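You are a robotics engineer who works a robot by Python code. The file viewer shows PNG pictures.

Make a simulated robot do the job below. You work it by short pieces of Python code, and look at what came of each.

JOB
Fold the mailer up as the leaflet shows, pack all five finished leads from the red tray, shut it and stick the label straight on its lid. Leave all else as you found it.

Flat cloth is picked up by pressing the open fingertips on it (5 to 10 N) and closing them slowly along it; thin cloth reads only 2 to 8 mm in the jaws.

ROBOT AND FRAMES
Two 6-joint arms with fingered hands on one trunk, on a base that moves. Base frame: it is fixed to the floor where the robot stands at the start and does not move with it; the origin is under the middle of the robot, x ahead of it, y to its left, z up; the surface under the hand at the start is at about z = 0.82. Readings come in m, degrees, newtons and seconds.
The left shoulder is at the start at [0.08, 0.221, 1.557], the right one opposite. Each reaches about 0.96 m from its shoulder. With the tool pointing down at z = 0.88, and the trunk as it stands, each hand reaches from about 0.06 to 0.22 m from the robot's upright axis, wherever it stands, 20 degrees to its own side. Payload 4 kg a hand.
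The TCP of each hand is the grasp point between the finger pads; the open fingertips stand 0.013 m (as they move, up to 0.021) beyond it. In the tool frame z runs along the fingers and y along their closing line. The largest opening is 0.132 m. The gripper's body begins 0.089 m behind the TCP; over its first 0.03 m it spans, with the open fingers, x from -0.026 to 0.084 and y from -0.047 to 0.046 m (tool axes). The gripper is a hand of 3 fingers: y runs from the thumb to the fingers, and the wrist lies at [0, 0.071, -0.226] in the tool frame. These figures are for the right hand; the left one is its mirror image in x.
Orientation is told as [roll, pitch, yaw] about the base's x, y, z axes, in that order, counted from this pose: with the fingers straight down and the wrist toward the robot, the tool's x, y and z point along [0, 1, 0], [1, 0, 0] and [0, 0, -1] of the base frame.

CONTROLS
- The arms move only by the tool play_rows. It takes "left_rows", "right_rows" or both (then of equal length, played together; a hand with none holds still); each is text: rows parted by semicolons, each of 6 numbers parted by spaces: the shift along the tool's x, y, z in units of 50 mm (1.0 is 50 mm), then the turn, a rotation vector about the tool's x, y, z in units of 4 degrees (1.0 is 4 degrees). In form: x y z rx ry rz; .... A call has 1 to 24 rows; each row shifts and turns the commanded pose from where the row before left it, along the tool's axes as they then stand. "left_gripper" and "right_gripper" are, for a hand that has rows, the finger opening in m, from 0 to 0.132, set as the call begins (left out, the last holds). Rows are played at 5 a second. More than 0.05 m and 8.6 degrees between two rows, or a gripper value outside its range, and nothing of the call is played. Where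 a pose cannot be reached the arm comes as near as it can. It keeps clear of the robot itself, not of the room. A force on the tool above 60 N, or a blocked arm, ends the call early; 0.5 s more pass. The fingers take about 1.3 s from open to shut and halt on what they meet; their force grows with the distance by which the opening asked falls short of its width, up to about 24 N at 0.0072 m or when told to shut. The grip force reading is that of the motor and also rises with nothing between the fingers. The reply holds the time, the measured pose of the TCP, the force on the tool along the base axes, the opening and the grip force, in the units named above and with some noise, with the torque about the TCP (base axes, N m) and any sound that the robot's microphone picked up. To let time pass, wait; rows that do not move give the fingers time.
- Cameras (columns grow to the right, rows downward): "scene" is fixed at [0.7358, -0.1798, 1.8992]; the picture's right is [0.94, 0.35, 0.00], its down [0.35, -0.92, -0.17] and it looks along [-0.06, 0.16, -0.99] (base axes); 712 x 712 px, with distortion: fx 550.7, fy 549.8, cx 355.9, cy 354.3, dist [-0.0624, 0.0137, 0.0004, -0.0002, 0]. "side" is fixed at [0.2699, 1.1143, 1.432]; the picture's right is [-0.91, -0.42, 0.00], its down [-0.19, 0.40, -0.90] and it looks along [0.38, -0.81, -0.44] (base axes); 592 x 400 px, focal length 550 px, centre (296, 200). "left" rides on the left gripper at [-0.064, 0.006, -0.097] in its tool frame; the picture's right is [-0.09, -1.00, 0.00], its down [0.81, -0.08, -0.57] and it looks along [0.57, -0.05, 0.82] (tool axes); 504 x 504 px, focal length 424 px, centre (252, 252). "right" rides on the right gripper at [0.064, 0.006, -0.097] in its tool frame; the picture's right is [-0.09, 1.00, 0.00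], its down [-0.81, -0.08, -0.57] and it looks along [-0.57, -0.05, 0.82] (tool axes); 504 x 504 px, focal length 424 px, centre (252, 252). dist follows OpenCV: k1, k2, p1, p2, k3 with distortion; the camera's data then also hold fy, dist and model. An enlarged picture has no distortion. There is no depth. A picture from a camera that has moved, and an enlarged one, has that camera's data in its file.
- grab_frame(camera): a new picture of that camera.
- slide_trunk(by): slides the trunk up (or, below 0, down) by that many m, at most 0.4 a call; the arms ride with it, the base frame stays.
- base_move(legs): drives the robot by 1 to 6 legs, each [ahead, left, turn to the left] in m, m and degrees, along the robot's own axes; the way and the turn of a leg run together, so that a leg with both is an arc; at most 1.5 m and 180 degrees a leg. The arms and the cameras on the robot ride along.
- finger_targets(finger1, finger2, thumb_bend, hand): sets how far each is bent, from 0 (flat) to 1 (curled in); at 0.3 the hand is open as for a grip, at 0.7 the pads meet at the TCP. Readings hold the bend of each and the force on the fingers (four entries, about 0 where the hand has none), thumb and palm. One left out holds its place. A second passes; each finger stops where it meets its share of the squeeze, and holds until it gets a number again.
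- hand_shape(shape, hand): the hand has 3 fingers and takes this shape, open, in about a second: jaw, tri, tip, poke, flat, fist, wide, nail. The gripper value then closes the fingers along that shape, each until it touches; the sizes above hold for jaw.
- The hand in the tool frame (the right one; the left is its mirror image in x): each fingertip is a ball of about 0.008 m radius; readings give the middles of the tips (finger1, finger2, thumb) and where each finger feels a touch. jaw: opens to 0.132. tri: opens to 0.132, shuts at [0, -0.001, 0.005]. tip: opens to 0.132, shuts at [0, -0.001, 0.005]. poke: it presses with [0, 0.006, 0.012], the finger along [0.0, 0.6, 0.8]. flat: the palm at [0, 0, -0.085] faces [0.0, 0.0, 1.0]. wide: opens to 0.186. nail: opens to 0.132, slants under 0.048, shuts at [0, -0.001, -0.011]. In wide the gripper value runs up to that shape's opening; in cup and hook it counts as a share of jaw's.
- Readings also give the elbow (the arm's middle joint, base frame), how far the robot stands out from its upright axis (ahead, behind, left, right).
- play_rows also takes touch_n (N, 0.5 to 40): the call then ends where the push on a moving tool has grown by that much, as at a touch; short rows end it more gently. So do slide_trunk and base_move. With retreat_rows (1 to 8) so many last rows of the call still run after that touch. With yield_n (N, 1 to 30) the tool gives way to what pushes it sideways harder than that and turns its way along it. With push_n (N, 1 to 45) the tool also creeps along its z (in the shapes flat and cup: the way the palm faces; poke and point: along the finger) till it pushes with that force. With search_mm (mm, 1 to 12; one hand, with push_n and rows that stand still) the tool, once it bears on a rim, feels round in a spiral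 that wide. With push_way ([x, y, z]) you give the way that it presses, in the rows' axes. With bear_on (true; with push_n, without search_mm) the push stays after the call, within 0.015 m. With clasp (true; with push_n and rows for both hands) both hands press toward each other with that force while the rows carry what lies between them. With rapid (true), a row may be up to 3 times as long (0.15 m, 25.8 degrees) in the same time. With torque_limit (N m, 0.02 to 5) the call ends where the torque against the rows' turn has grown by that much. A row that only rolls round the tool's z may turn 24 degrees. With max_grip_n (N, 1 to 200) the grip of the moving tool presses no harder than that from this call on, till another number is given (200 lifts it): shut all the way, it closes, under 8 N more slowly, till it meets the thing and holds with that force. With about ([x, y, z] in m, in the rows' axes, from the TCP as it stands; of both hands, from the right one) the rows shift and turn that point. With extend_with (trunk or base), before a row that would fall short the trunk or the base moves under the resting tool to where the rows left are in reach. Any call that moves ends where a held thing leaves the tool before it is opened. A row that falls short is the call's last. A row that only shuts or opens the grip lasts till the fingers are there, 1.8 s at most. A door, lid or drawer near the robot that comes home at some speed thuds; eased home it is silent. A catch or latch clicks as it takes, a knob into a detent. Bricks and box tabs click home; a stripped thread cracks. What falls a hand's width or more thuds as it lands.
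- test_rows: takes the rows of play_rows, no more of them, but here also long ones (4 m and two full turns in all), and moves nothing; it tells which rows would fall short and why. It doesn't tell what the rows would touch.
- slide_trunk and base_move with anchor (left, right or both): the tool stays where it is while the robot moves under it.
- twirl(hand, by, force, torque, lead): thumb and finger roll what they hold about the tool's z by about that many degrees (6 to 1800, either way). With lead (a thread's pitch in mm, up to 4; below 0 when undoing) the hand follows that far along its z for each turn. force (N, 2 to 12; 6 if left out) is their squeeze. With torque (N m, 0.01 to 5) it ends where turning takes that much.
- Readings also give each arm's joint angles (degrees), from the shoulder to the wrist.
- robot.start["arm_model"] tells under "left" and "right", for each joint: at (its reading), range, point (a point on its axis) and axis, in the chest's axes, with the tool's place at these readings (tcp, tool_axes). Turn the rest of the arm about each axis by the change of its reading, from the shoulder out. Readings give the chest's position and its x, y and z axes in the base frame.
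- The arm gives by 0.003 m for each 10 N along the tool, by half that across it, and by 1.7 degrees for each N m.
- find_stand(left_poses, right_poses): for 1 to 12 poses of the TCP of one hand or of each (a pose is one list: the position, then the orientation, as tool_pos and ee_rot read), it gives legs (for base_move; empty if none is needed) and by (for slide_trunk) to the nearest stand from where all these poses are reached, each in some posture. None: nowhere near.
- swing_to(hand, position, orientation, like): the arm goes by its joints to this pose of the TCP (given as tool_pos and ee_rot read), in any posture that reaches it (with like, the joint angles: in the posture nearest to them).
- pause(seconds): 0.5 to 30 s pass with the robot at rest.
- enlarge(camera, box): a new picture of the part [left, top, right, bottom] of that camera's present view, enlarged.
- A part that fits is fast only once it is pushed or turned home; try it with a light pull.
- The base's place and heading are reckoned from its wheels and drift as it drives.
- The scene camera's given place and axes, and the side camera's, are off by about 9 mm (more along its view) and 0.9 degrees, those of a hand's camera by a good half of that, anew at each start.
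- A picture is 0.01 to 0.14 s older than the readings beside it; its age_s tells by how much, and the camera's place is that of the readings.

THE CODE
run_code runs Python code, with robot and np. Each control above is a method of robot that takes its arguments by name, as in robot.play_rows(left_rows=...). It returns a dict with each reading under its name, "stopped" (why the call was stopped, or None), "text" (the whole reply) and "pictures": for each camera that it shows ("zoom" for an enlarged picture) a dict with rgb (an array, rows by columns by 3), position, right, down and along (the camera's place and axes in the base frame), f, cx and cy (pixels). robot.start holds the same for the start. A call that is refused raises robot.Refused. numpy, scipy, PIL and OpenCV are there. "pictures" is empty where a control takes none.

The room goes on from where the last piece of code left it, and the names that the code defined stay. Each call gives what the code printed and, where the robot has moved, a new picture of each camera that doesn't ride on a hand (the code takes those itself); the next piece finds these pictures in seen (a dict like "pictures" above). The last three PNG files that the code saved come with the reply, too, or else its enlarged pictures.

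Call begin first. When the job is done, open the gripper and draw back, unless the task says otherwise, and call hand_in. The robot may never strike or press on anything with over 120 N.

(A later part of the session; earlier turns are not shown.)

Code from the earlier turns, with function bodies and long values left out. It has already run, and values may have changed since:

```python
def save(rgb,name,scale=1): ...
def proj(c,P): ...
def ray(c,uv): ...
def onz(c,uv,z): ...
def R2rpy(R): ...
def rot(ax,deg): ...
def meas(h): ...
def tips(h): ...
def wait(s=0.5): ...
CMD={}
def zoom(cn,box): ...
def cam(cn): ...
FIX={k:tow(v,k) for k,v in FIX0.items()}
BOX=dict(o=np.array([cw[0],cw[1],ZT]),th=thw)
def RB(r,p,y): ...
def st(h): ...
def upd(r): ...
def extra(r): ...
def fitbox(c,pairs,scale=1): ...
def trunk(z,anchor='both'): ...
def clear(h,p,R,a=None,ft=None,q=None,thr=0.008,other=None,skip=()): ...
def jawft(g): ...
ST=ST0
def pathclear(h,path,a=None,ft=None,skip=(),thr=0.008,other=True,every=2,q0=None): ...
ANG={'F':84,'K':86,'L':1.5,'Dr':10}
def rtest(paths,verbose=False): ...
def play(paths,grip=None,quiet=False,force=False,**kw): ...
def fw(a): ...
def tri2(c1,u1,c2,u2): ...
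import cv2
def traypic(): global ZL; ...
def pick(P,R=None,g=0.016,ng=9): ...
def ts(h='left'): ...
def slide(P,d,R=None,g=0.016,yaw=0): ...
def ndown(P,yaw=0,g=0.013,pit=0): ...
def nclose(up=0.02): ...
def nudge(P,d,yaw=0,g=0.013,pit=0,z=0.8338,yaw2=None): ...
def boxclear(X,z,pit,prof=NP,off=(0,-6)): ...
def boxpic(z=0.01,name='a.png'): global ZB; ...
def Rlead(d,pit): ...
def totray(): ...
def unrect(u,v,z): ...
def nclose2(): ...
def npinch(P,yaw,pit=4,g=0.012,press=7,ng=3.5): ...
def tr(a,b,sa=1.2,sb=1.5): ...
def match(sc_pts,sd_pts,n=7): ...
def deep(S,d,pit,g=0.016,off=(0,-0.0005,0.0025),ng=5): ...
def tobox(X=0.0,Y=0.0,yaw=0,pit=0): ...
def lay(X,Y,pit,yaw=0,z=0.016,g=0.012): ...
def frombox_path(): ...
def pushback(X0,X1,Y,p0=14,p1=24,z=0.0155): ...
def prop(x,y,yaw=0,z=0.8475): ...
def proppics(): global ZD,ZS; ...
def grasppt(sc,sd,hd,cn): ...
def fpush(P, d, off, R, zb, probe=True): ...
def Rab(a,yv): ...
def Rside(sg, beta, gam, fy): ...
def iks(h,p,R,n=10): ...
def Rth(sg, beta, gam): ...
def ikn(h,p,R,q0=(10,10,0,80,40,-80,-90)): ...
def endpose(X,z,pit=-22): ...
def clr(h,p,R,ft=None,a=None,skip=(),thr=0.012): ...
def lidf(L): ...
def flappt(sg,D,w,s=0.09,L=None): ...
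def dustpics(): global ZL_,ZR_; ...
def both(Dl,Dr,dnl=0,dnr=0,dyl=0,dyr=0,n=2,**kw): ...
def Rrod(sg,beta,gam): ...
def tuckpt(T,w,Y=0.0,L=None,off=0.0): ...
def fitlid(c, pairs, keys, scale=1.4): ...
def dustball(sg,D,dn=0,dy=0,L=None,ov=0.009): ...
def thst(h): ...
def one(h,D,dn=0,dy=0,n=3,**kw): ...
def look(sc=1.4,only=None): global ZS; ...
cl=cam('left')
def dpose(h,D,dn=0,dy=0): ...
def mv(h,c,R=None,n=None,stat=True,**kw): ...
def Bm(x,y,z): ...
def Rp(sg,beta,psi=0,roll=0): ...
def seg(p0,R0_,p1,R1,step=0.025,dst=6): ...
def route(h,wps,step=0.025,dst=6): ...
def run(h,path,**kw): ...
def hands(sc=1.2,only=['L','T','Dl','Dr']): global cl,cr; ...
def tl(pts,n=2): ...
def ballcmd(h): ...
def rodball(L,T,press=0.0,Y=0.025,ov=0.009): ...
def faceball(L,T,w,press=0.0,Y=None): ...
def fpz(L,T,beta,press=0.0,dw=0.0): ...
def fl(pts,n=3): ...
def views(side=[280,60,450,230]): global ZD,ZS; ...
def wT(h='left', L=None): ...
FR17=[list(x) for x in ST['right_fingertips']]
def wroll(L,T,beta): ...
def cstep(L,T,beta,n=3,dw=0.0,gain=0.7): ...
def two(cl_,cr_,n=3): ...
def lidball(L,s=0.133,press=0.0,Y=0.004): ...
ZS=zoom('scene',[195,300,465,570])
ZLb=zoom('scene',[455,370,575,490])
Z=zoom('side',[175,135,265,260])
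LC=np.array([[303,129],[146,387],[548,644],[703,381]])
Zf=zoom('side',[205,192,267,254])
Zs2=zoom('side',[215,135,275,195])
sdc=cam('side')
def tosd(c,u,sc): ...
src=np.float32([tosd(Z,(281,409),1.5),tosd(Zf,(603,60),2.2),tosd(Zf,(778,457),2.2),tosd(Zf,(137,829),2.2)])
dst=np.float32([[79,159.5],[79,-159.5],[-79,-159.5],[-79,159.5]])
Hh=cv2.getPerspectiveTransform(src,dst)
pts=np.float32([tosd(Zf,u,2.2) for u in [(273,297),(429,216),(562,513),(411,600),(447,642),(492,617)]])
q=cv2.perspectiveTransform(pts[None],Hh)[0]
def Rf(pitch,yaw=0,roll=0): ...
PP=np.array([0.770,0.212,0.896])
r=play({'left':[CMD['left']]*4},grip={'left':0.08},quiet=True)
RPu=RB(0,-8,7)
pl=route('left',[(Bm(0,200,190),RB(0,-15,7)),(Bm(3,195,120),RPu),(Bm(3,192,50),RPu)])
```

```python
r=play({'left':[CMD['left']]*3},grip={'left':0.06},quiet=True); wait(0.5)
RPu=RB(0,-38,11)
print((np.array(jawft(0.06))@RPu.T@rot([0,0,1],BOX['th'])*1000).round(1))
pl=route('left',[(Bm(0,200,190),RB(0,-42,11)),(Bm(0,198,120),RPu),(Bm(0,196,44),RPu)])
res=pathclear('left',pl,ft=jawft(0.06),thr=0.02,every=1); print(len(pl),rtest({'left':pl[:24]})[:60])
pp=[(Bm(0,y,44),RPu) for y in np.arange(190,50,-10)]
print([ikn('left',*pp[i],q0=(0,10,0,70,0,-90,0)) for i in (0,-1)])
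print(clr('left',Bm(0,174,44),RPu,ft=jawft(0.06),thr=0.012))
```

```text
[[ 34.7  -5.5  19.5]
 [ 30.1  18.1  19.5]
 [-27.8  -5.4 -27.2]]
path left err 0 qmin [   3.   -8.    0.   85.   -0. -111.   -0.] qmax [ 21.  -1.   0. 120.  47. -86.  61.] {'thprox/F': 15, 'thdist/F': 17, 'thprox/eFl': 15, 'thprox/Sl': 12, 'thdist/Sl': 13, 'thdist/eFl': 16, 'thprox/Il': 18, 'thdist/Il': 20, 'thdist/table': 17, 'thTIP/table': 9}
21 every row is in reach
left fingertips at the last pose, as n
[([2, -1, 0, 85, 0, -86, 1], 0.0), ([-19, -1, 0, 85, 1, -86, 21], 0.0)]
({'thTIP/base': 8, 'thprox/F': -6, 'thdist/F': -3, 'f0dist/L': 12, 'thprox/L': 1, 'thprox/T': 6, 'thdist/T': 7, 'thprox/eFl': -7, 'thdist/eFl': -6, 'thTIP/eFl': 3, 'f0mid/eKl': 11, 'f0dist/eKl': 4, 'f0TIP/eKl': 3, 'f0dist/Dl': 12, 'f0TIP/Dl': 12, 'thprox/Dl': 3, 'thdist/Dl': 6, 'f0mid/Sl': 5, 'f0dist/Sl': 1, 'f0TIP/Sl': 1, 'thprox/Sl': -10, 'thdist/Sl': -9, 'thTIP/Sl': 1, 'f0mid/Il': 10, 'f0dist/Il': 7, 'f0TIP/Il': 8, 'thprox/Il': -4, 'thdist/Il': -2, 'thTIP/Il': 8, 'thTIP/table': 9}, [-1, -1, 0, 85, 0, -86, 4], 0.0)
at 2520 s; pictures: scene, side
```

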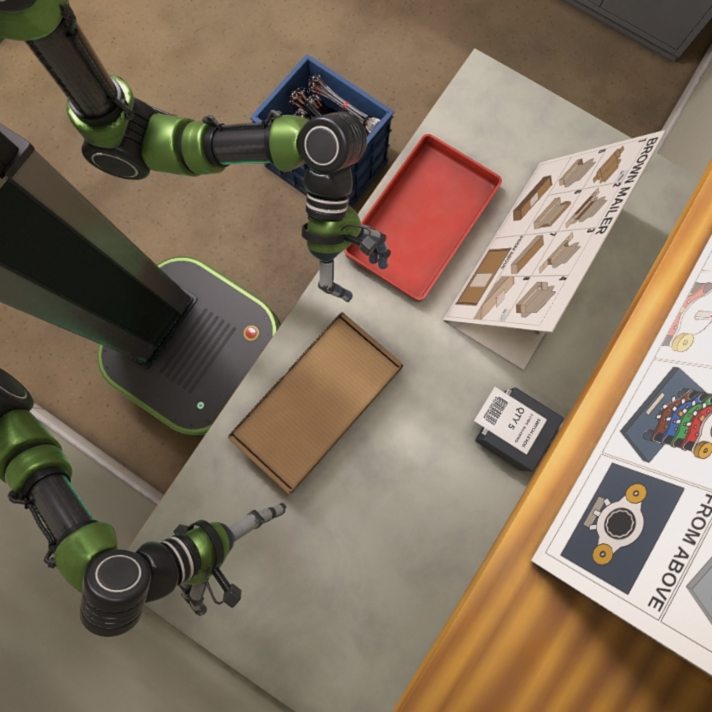

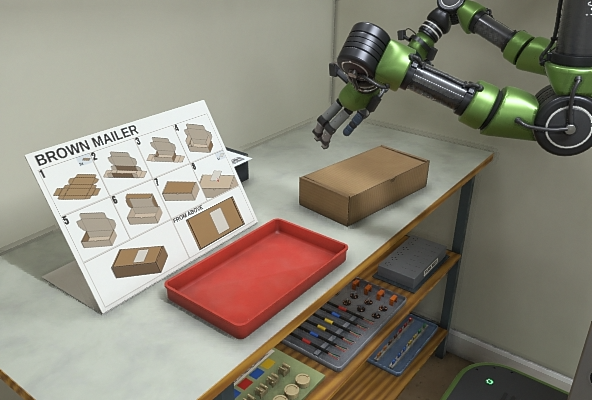

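```python
for yw in (2,4,6):
    R=RB(0,-38,yw); c=clr('left',Bm(10,180,47),R,ft=jawft(0.06),thr=0.02)[0]; print(yw,{k:v for k,v in c.items() if k.endswith('/Sl') or 'table' in k})
RPu=RB(0,-38,4)
pl=route('left',[(Bm(0,200,190),RB(0,-42,4)),(Bm(10,198,120),RPu),(Bm(10,194,47),RPu)])
res=pathclear('left',pl,ft=jawft(0.06),thr=0.010,every=1)
if not res:
    run('left',pl)
    run('left',[(Bm(10,y,47),RPu) for y in np.arange(190,135,-5)],touch_n=8); st('left')
```

```text
2 {'f0mid/Sl': 8, 'f0dist/Sl': 2, 'f0TIP/Sl': 2, 'thprox/Sl': 7, 'thdist/Sl': 8, 'thTIP/Sl': 12, 'thdist/table': 20, 'thTIP/table': 12}
4 {'f0mid/Sl': 8, 'f0dist/Sl': 3, 'f0TIP/Sl': 3, 'thprox/Sl': 4, 'thdist/Sl': 6, 'thTIP/Sl': 11, 'thdist/table': 20, 'thTIP/table': 12}
6 {'f0mid/Sl': 9, 'f0dist/Sl': 4, 'f0TIP/Sl': 4, 'thprox/Sl': 2, 'thdist/Sl': 3, 'thTIP/Sl': 10, 'thdist/table': 20, 'thTIP/table': 12}
path left err 0 qmin [   3.   -8.    0.   84.   -0. -112.   -9.] qmax [ 21.   1.   0. 120.  48. -87.  60.] {}
l tips [[44.3, 129.0, 66.5], [42.5, 153.3, 66.2], [-18.1, 137.4, 18.9]] F [-0.   0.3 -0.1] ff [0.4, 0.0, 0.1, 0.1, 0.3, 0.1] touch [[42.9, 121.5, 70.1], None, None]
at 2528 s; pictures: scene, side
```

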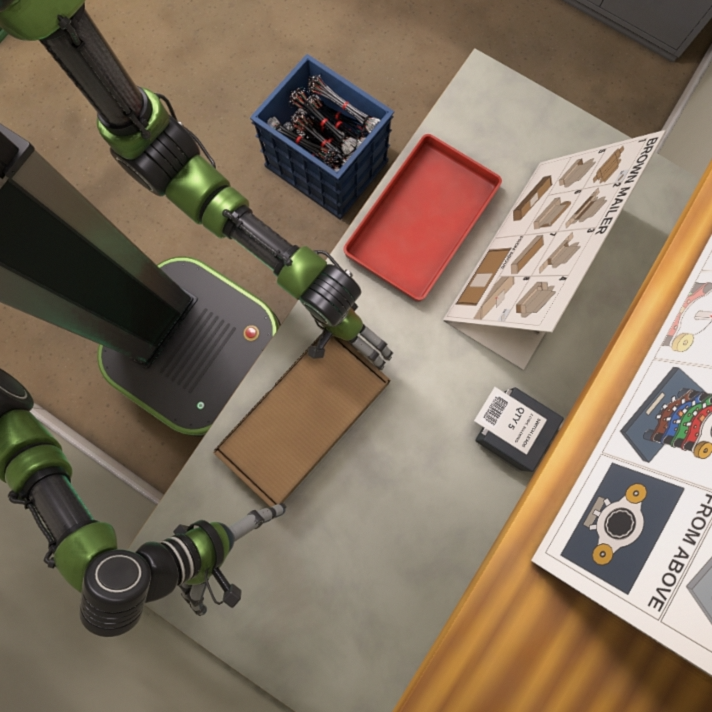

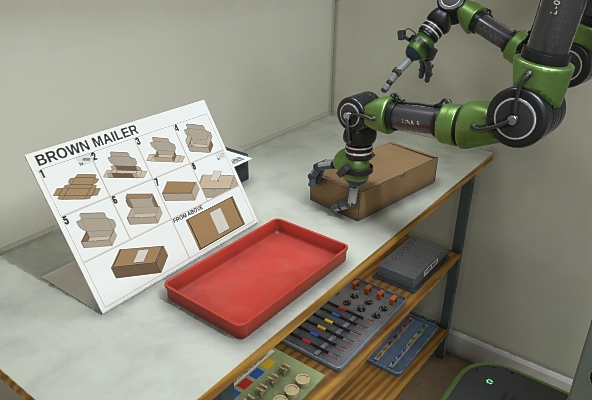

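```python
p0=CMD['left'][0].copy()
run('left',[(p0+np.array([0.022,-0.080,0])*t,RPu) for t in np.linspace(0,1,17)[1:]],touch_n=8); st('left')
p0=CMD['left'][0].copy()
run('left',route('left',[(p0+[0.002,0.02,0.0],None),(p0+[0.002,0.025,0.10],None),(np.array([0.56,0.20,1.03]),Rf(35))],step=0.02))
ZS=zoom('scene',[150,330,420,600]); save(ZS['rgb'],'a.png',1.4)
```

```text
l tips [[80.1, 52.6, 65.7], [78.3, 76.9, 65.5], [16.9, 60.5, 19.5]] F [-0.3  1.4  0.7] ff [0.1, 0.0, 0.1, 0.1, 0.4, 0.0] touch [None, None, [-31.2, 45.6, 67.7]]
at 2536 s; pictures: scene, side, a.png
```

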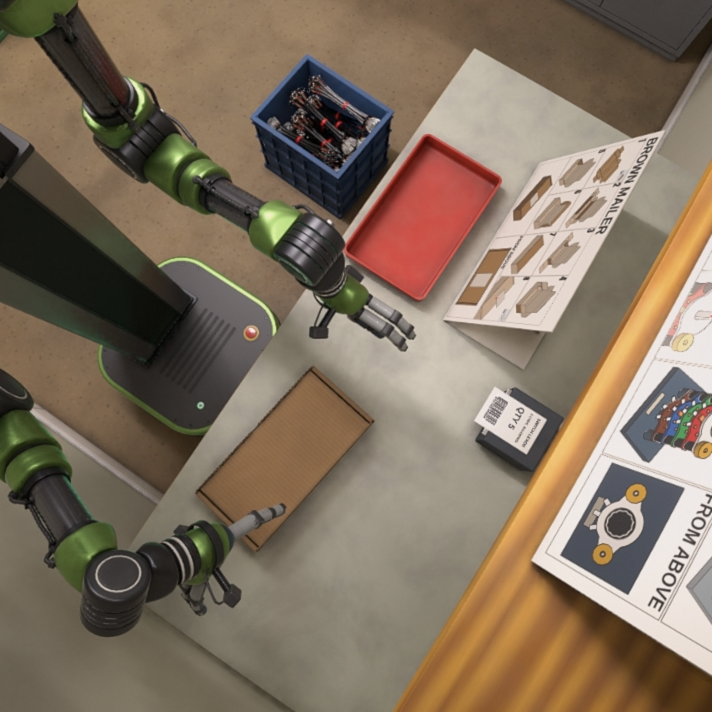

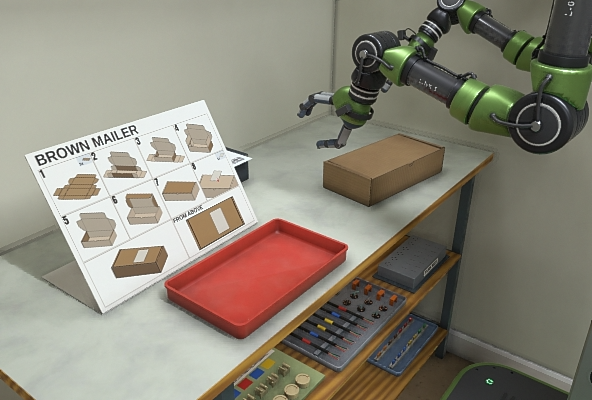

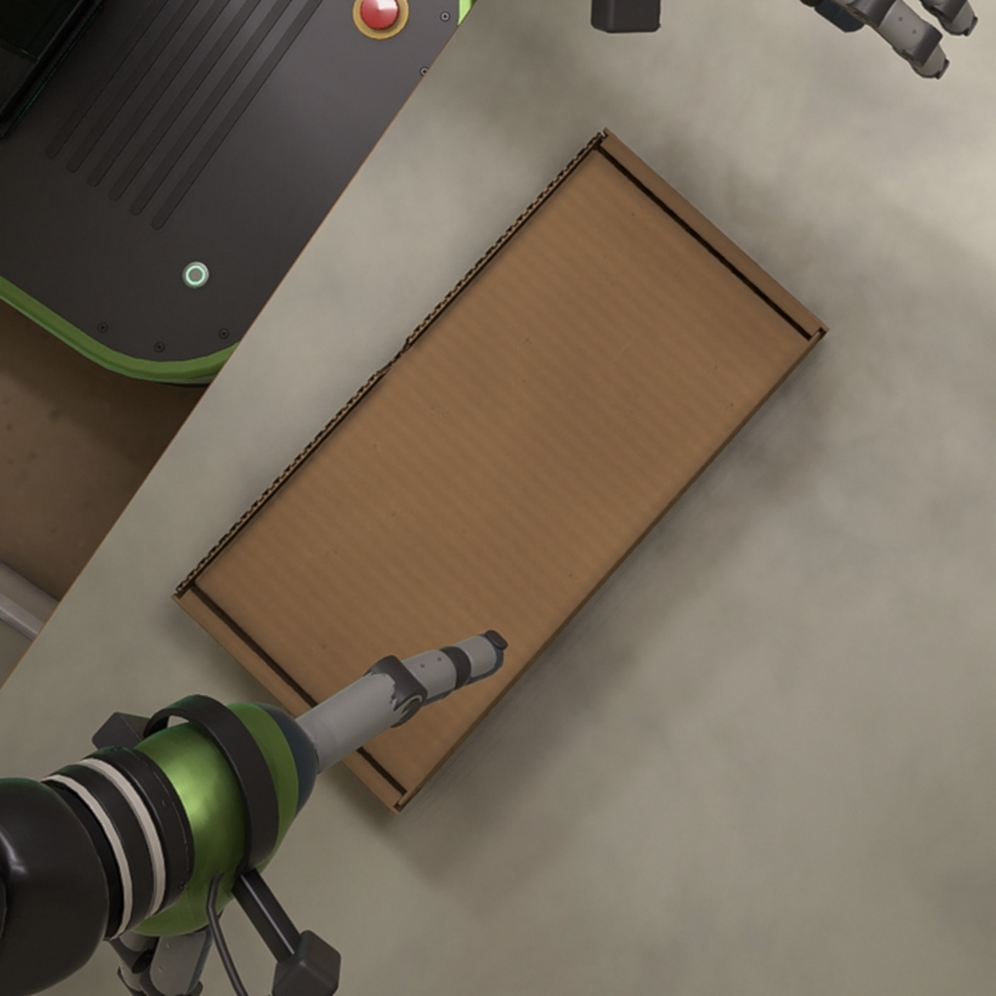

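```python
fitbox(ZS,[((-77.5,158,75),(606,128)),((-77.5,-158,75),(172,597)),((76,-158,76),(398,812)),((76,158,76),(829,329))],1.4)
Rk=Rp(-1,58)
pr=route('right',[(np.array([0.62,-0.235,1.02]),Rk)]); res=pathclear('right',pr,ft=FR17,thr=0.015)
dz=ST['chest position'][2]-1.41
print(ikn('right',np.array([0.62,-0.235,1.02+dz]),Rk,q0=ST['right_joint angles']),ikn('left',CMD['left'][0]+[0,0,dz],CMD['left'][1],q0=ST['left_joint angles']),ST['left_joint angles'])
if not res: run('right',pr)
run('left',route('left',[(np.array([0.62,0.205,0.99]),Rf(18))],step=0.02))
trunk(1.41)
print(ST['left_joint angles'],ST['right_joint angles'])
pl=route('left',[(np.array([0.68,0.212,0.93]),Rf(5)),(np.array([0.71,0.212,0.896]),Rf(0))],step=0.015)
res=pathclear('left',pl+[(PP,Rf(0))],ft=jawft(0.06),thr=0.03,every=1)
```

```text
box [ 0.5117 -0.0713 -8.7839] [-0.3  1.9  3.  -1.2 -0.4 -0.4 -2.3 -0. ]
path right err 0 qmin [  9.   5.   0.  98.  40. -87.  78.] qmax [  9.   6.   0. 105.  41. -76.  86.] {}
([9, 12, 0, 112, 40, -92, 91], 0.0) ([-3, 1, 0, 127, -1, -113, 3], 0.0) [-3.6, -6.5, 0.0, 113.1, -1.0, -91.4, 3.5]
chest [0.0019, -0.0027, 1.4098]
[-2.6, -3.4, 0.0, 115.5, -1.5, -79.9, 2.5] [9.0, 11.1, 0.0, 113.5, 39.9, -91.9, 91.4]
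path left err 0 qmin [ -2.  -3.   0.  66.  -1. -75.   1.] qmax [ -1.  15.   0. 112.  -1. -31.   2.] {'thprox/table': 11, 'thdist/table': 12, 'thTIP/table': 29, 'thdist/stand': 24, 'thTIP/stand': 20}
at 2543 s; pictures: scene, side
```

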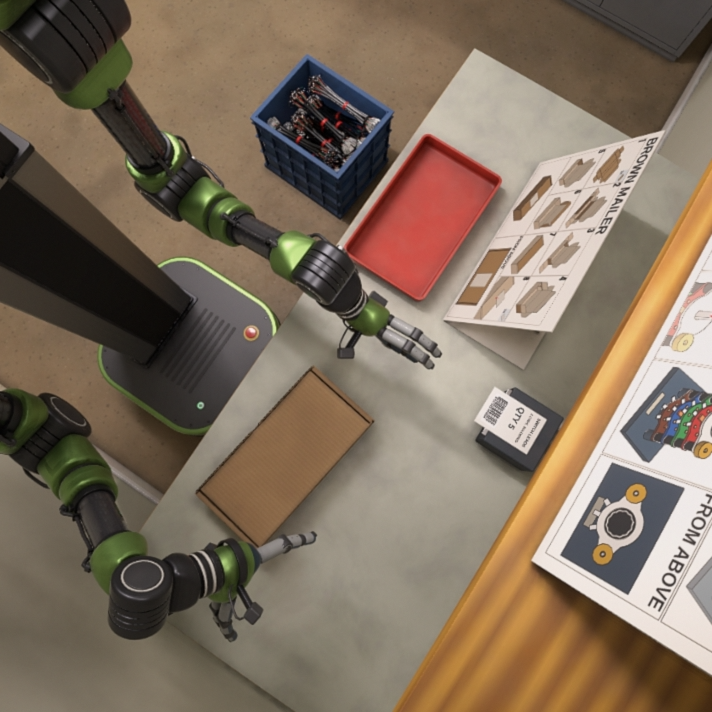

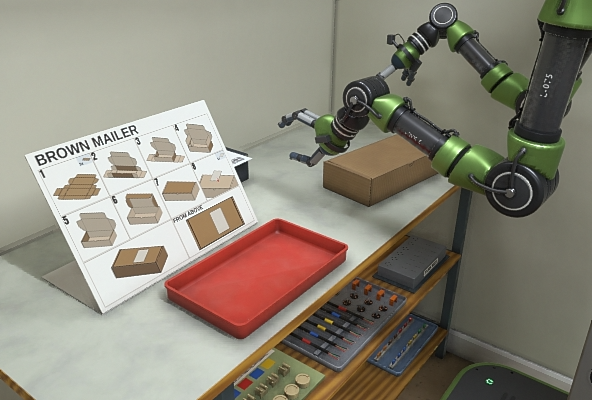

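```python
r=play({'left':[CMD['left']]*8},grip={'left':0.0},quiet=True,max_grip_n=8); wait(0.5)
print(ST['left_fingertips'],ST['left_finger_gap'],ST['left_gripper_force'],ST['left_finger forces'])
cl0=cam('left')
r=play({'left':[CMD['left']]*4},grip={'left':0.028},quiet=True); wait(0.5)
print(ST['left_fingertips'],ST['left_finger_gap'])
run('left',pl+route('left',[])); run('left',route('left',[(np.array([0.735,0.212,0.896]),Rf(0))],step=0.01))
LAB=np.array([onz(ZLb,(u+0.5)/1.3-0.5,0.896) for u in LC])
def labpic(name='b.png',sc=1.6):
    global cl
    cl=cam('left'); im=cv2.resize(cl['rgb'],None,fx=sc,fy=sc)
    uv=(proj(cl,LAB)+[14,12]+0.5)*sc-0.5; cv2.polylines(im,[np.int32(uv)],True,(0,255,0),1)
    for t in tips('left'): cv2.circle(im,tuple(np.int32((proj(cl,t)[0]+[14,12])*sc)),3,(255,0,255),-1)
    save(im,name)
labpic(); print(meas('left')[0],R2rpy(meas('left')[1]),tips('left'))
Z2=zoom('scene',[435,350,555,470]); save(Z2['rgb'],'a.png',1.3); save(cl0['rgb'],'c.png',1.2)
```

```text
[[-0.0118, 0.0043, 0.004], [0.0122, 0.0049, 0.0033], [0.0005, -0.0026, 0.0032]] 0.0 7.5 [0.0, 0.0, 0.0, 0.0, 0.0, 0.0]
[[-0.0114, 0.0216, 0.0046], [0.0122, 0.0221, 0.0053], [-0.0003, -0.0237, 0.0036]] 0.0287
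[0.7343 0.212  0.8969] [-29.8 -89.8  29.9] [[0.739  0.2006 0.9185]
 [0.7396 0.2242 0.919 ]
 [0.7378 0.2117 0.8732]]
at 2554 s; pictures: scene, side, b.png, a.png, c.png
```

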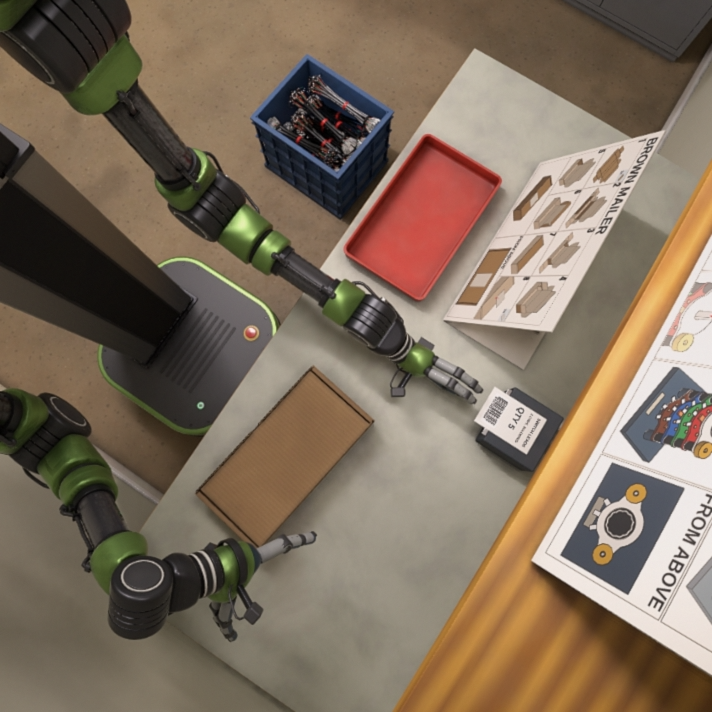

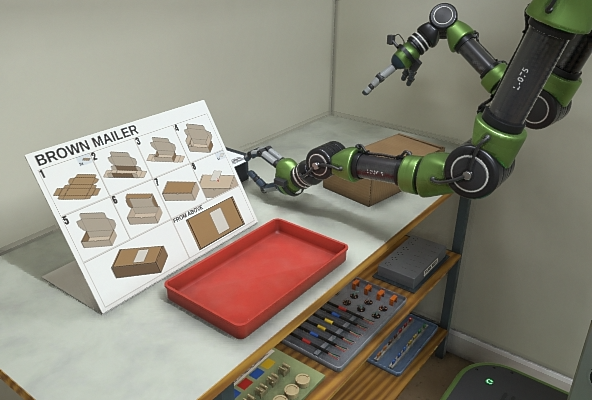

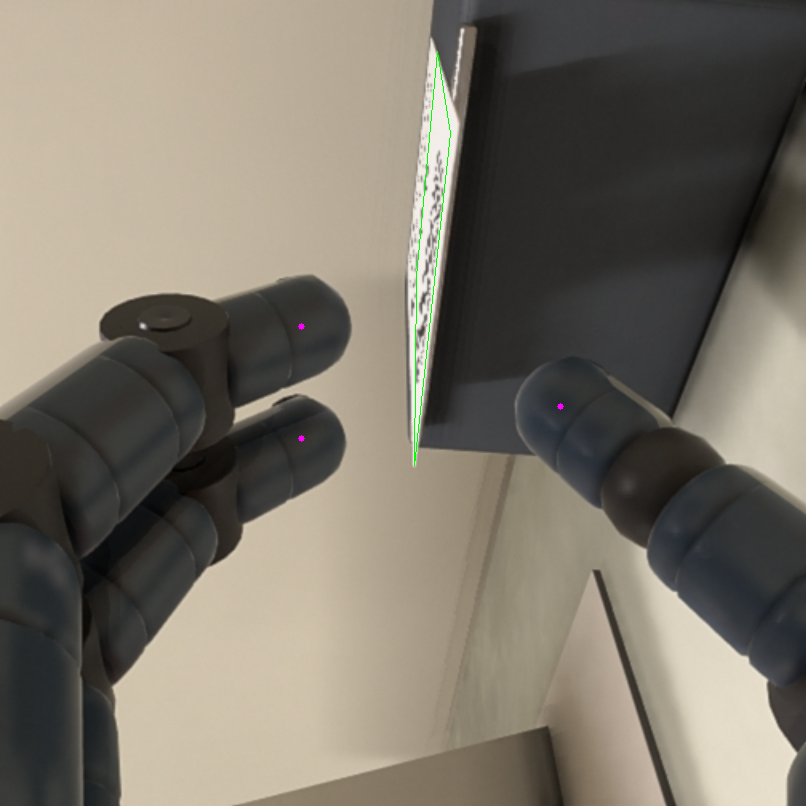

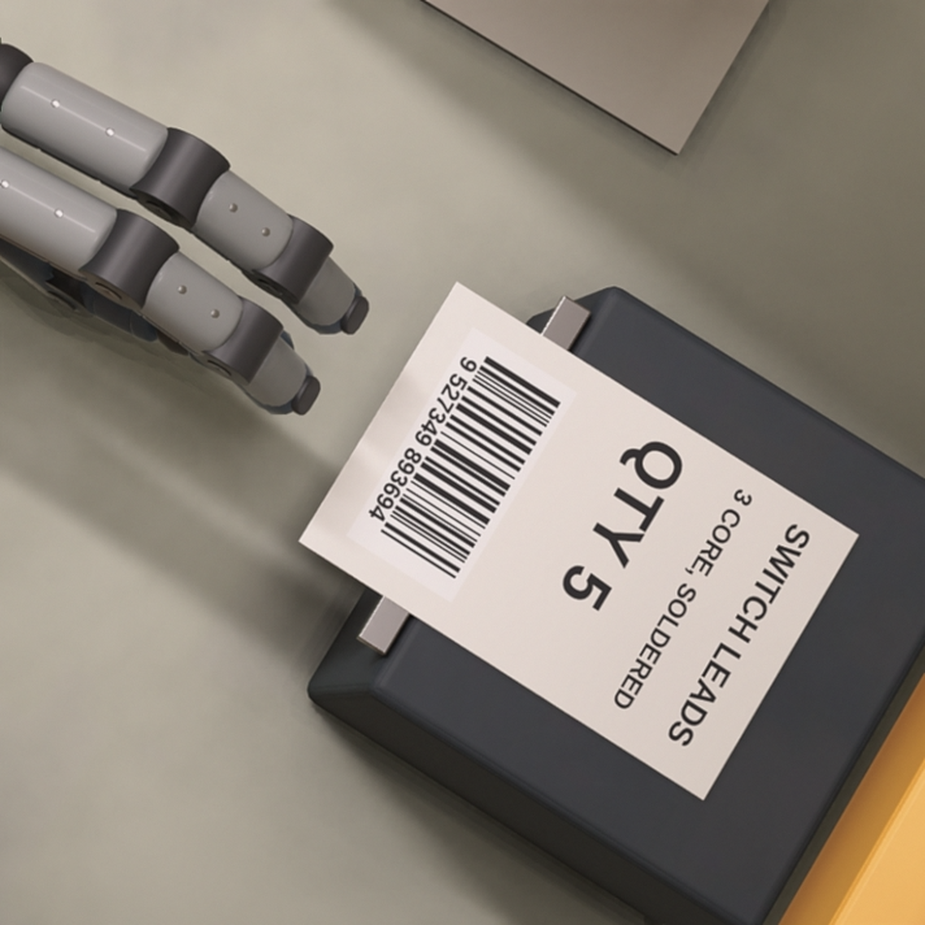

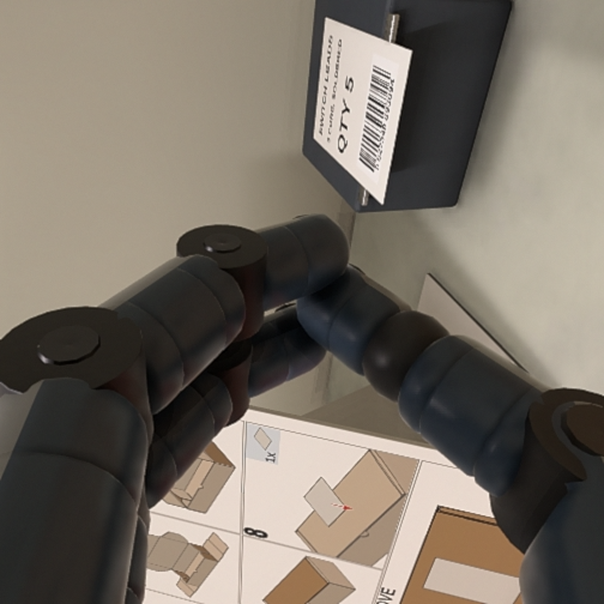

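```python
run('left',route('left',[(np.array([0.772,0.212,0.895]),Rf(0))],step=0.005),touch_n=4)
labpic(); print(meas('left')[0],tips('left'),ST['left_finger forces'])
Z2=zoom('scene',[455,370,535,450]); save(Z2['rgb'],'a.png',1.3)
Zs2=zoom('side',[215,135,275,195]); save(Zs2['rgb'],'c.png',1.6)
```

```text
[0.7714 0.2118 0.8947] [[0.7761 0.2005 0.9163]
 [0.7768 0.2241 0.9167]
 [0.7749 0.2114 0.871 ]] [0.0, 0.1, 0.1, 0.1, 0.1, 0.0]
at 2557 s; pictures: scene, side, b.png, a.png, c.png
```

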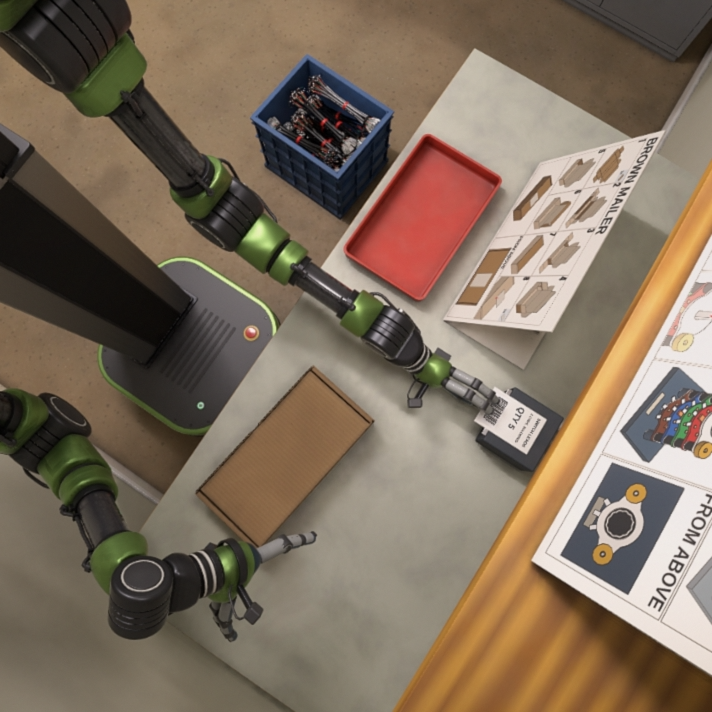

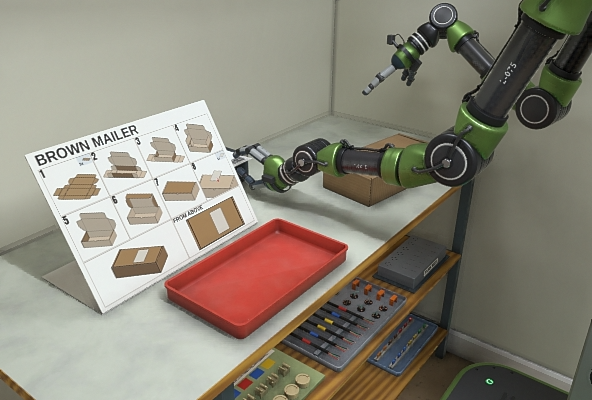

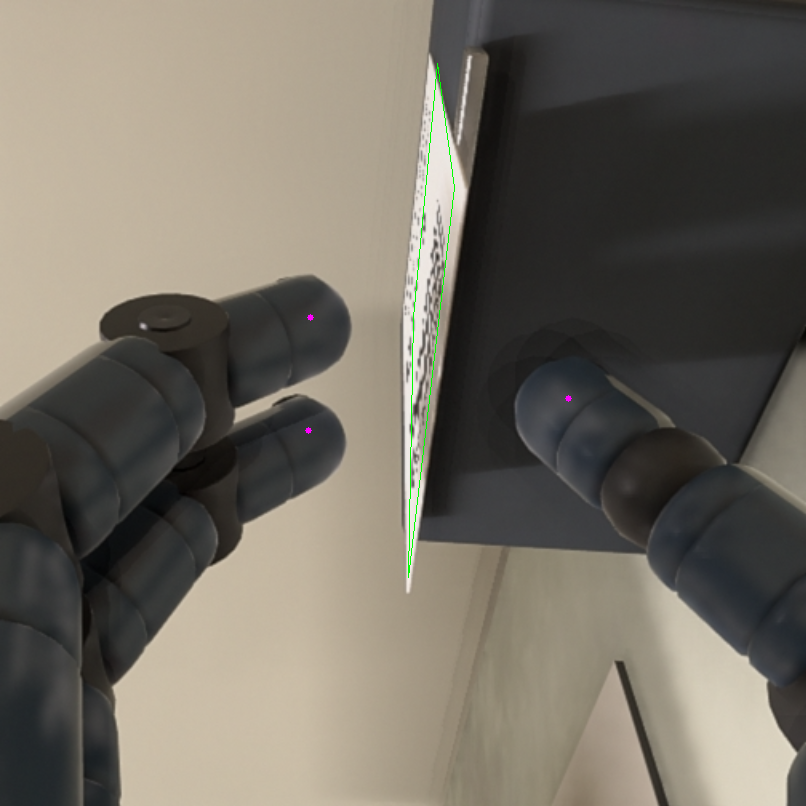

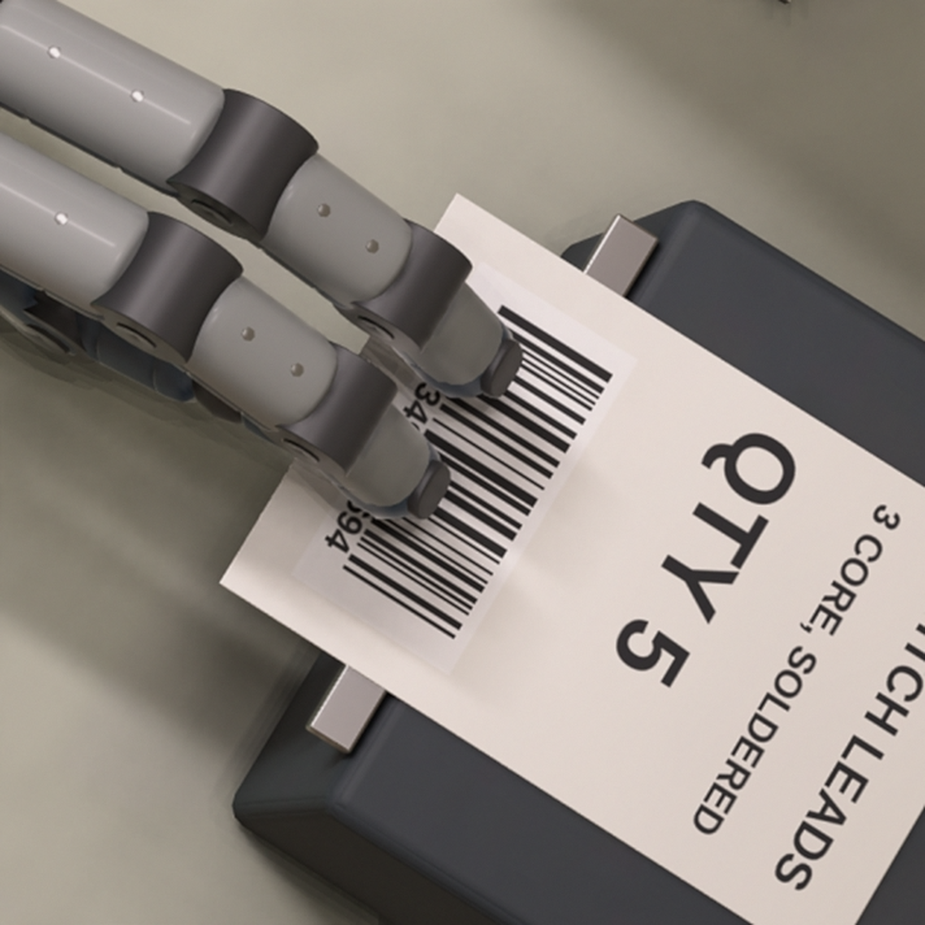

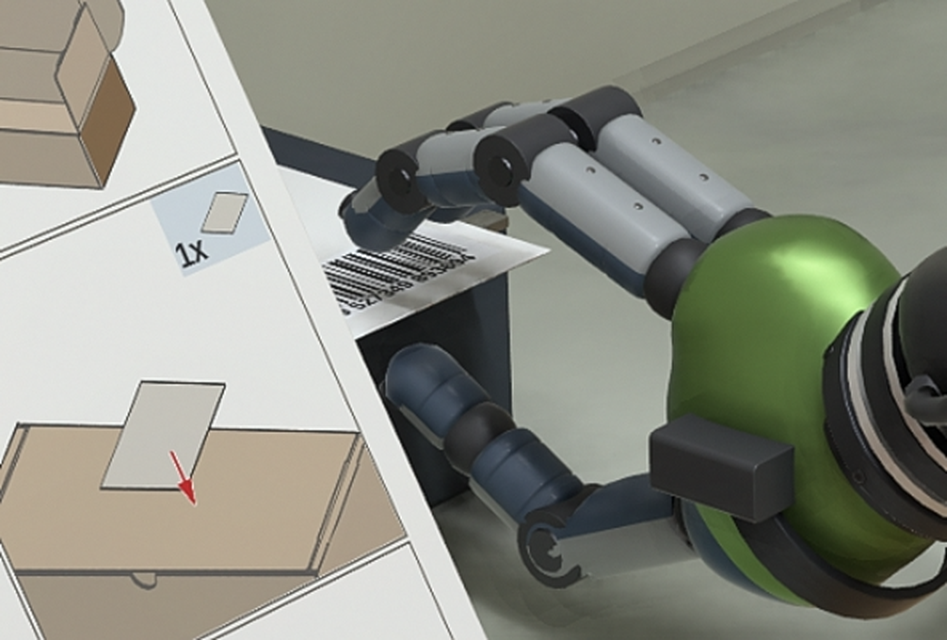

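```python
r=play({'left':[CMD['left']]*3},grip={'left':0.010},quiet=True,max_grip_n=7); wait(0.5)
print(ST['left_fingertips'],ST['left_finger_gap'],ST['left_finger forces'])
r=play({'left':[CMD['left']]*8},grip={'left':0.0},quiet=True,max_grip_n=7); print(extra(r)); wait(0.5)
print(ST['left_fingertips'],ST['left_finger_gap'],ST['left_gripper_force'],ST['left_finger forces'],ST.get('left_touch'),ST['left_mean force'])
labpic()
Z2=zoom('scene',[455,370,575,490]); save(Z2['rgb'],'a.png',1.3)
Zs2=zoom('side',[215,135,275,195]); save(Zs2['rgb'],'c.png',1.6)
```

```text
[[-0.0121, 0.0128, 0.0055], [0.012, 0.0134, 0.0054], [-0.0002, -0.0149, 0.0034]] 0.0099 [0.1, 0.0, 0.0, 0.1, 0.0, 0.0]

[[-0.0117, 0.0071, 0.0053], [0.0118, 0.0073, 0.0047], [0.0004, -0.0068, 0.0037]] 0.0 7.1 [2.8, 2.4, 0.0, 0.1, 5.1, 0.1] [[-0.0108, -0.0003, 0.0052], [0.0122, 0.0004, 0.0055], [-0.0003, 0.0003, 0.0026]] [-0.08, 0.01, 0.19]
at 2562 s; pictures: scene, side, b.png, a.png, c.png
```

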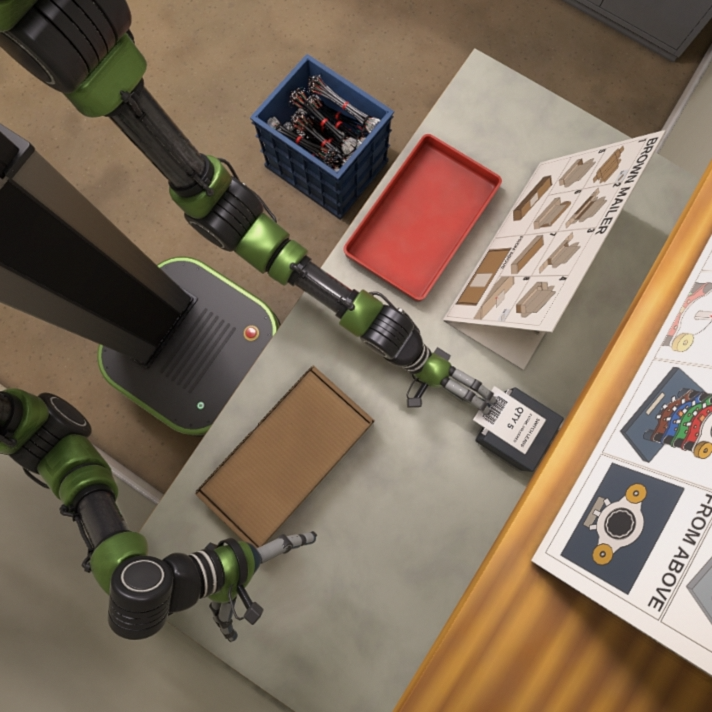

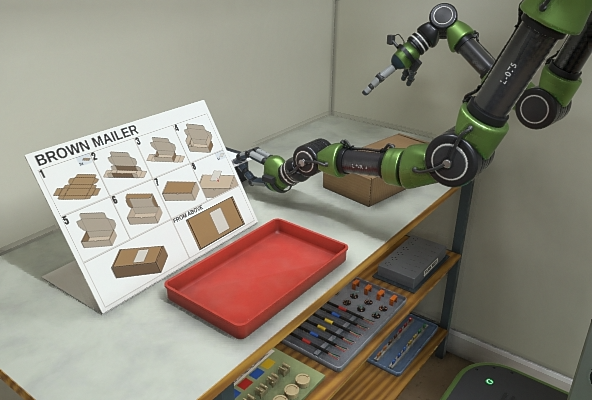

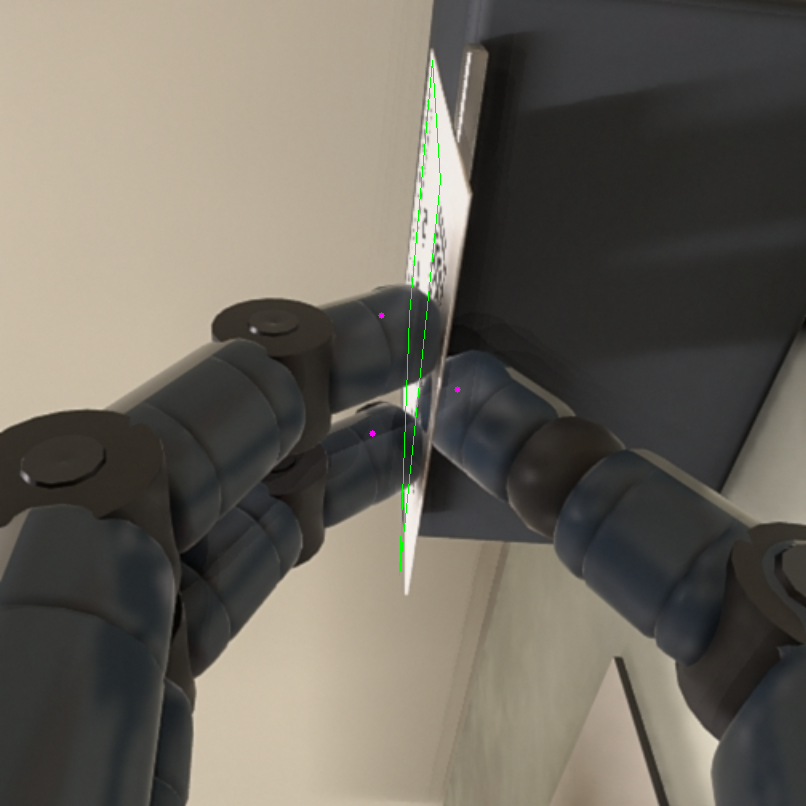

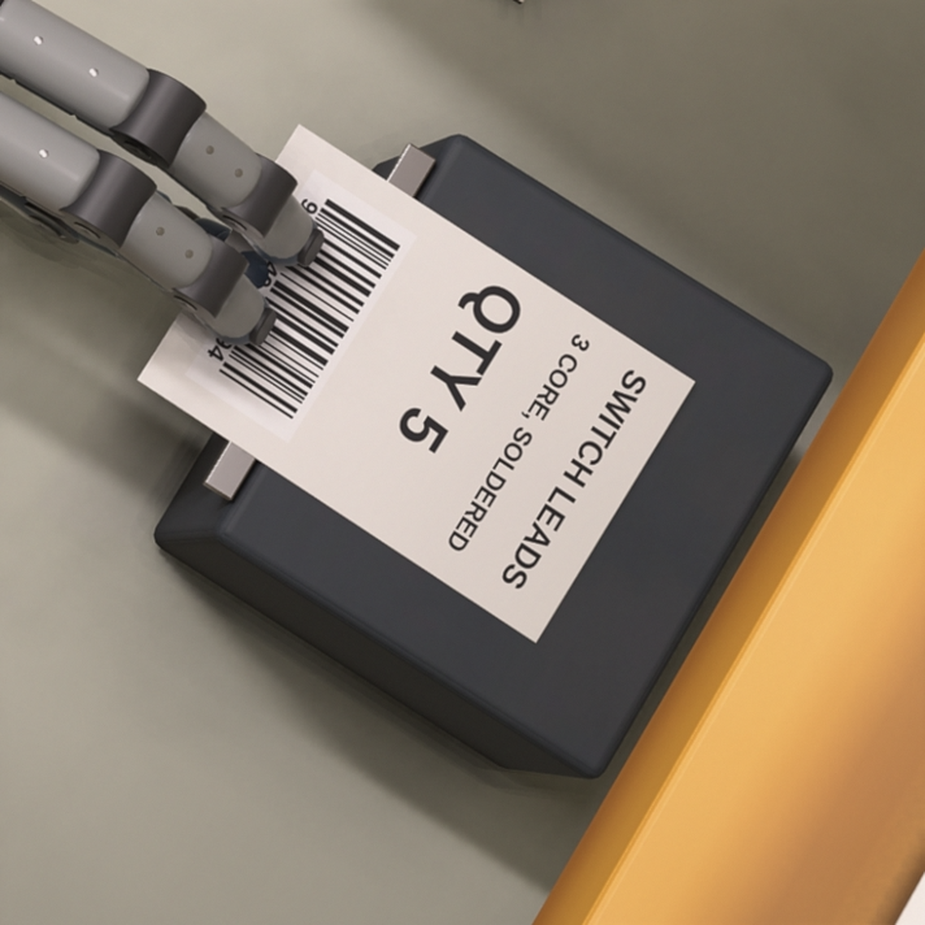

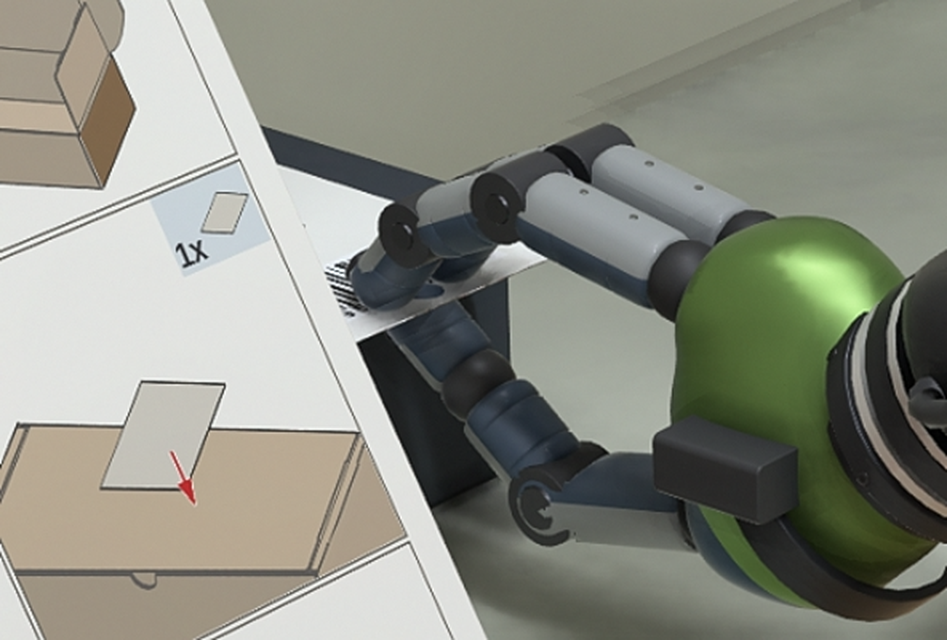

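```python
def lst(): print(meas('left')[0].round(4),'F',ST['left_mean force'],'ff',ST['left_finger forces'],ST['left_fingertips'])
for p in ([0.767,0.212,0.897],[0.760,0.212,0.903],[0.750,0.212,0.915],[0.735,0.212,0.930]):
    run('left',route('left',[(np.array(p),Rf(0))],step=0.004),touch_n=4); lst()
labpic()
Z2=zoom('scene',[440,355,560,475]); save(Z2['rgb'],'a.png',1.3)
Zs2=zoom('side',[215,125,295,195]); save(Zs2['rgb'],'c.png',1.6)
```

```text
[0.7655 0.2107 0.8977] F [-0.02, -0.17, -0.41] ff [2.8, 2.4, 0.1, 0.1, 5.1, 0.1] [[-0.0117, 0.0071, 0.0053], [0.0118, 0.0073, 0.0047], [0.0004, -0.0068, 0.0037]]
[0.7601 0.2116 0.9042] F [-0.25, 0.2, 0.08] ff [2.5, 2.5, 0.0, 0.1, 5.1, 0.0] [[-0.0117, 0.0071, 0.0053], [0.0118, 0.0073, 0.0047], [0.0004, -0.0068, 0.0037]]
[0.7494 0.2119 0.9168] F [0.24, -0.03, -0.38] ff [2.6, 2.6, 0.0, 0.0, 5.0, 0.1] [[-0.0117, 0.0071, 0.0053], [0.0118, 0.0073, 0.0047], [0.0004, -0.0068, 0.0037]]
[0.7333 0.2118 0.9301] F [0.1, 0.43, -0.07] ff [2.6, 2.5, 0.0, 0.0, 5.2, 0.0] [[-0.0117, 0.0071, 0.0053], [0.0118, 0.0073, 0.0047], [0.0004, -0.0068, 0.0037]]
at 2570 s; pictures: scene, side, b.png, a.png, c.png
```

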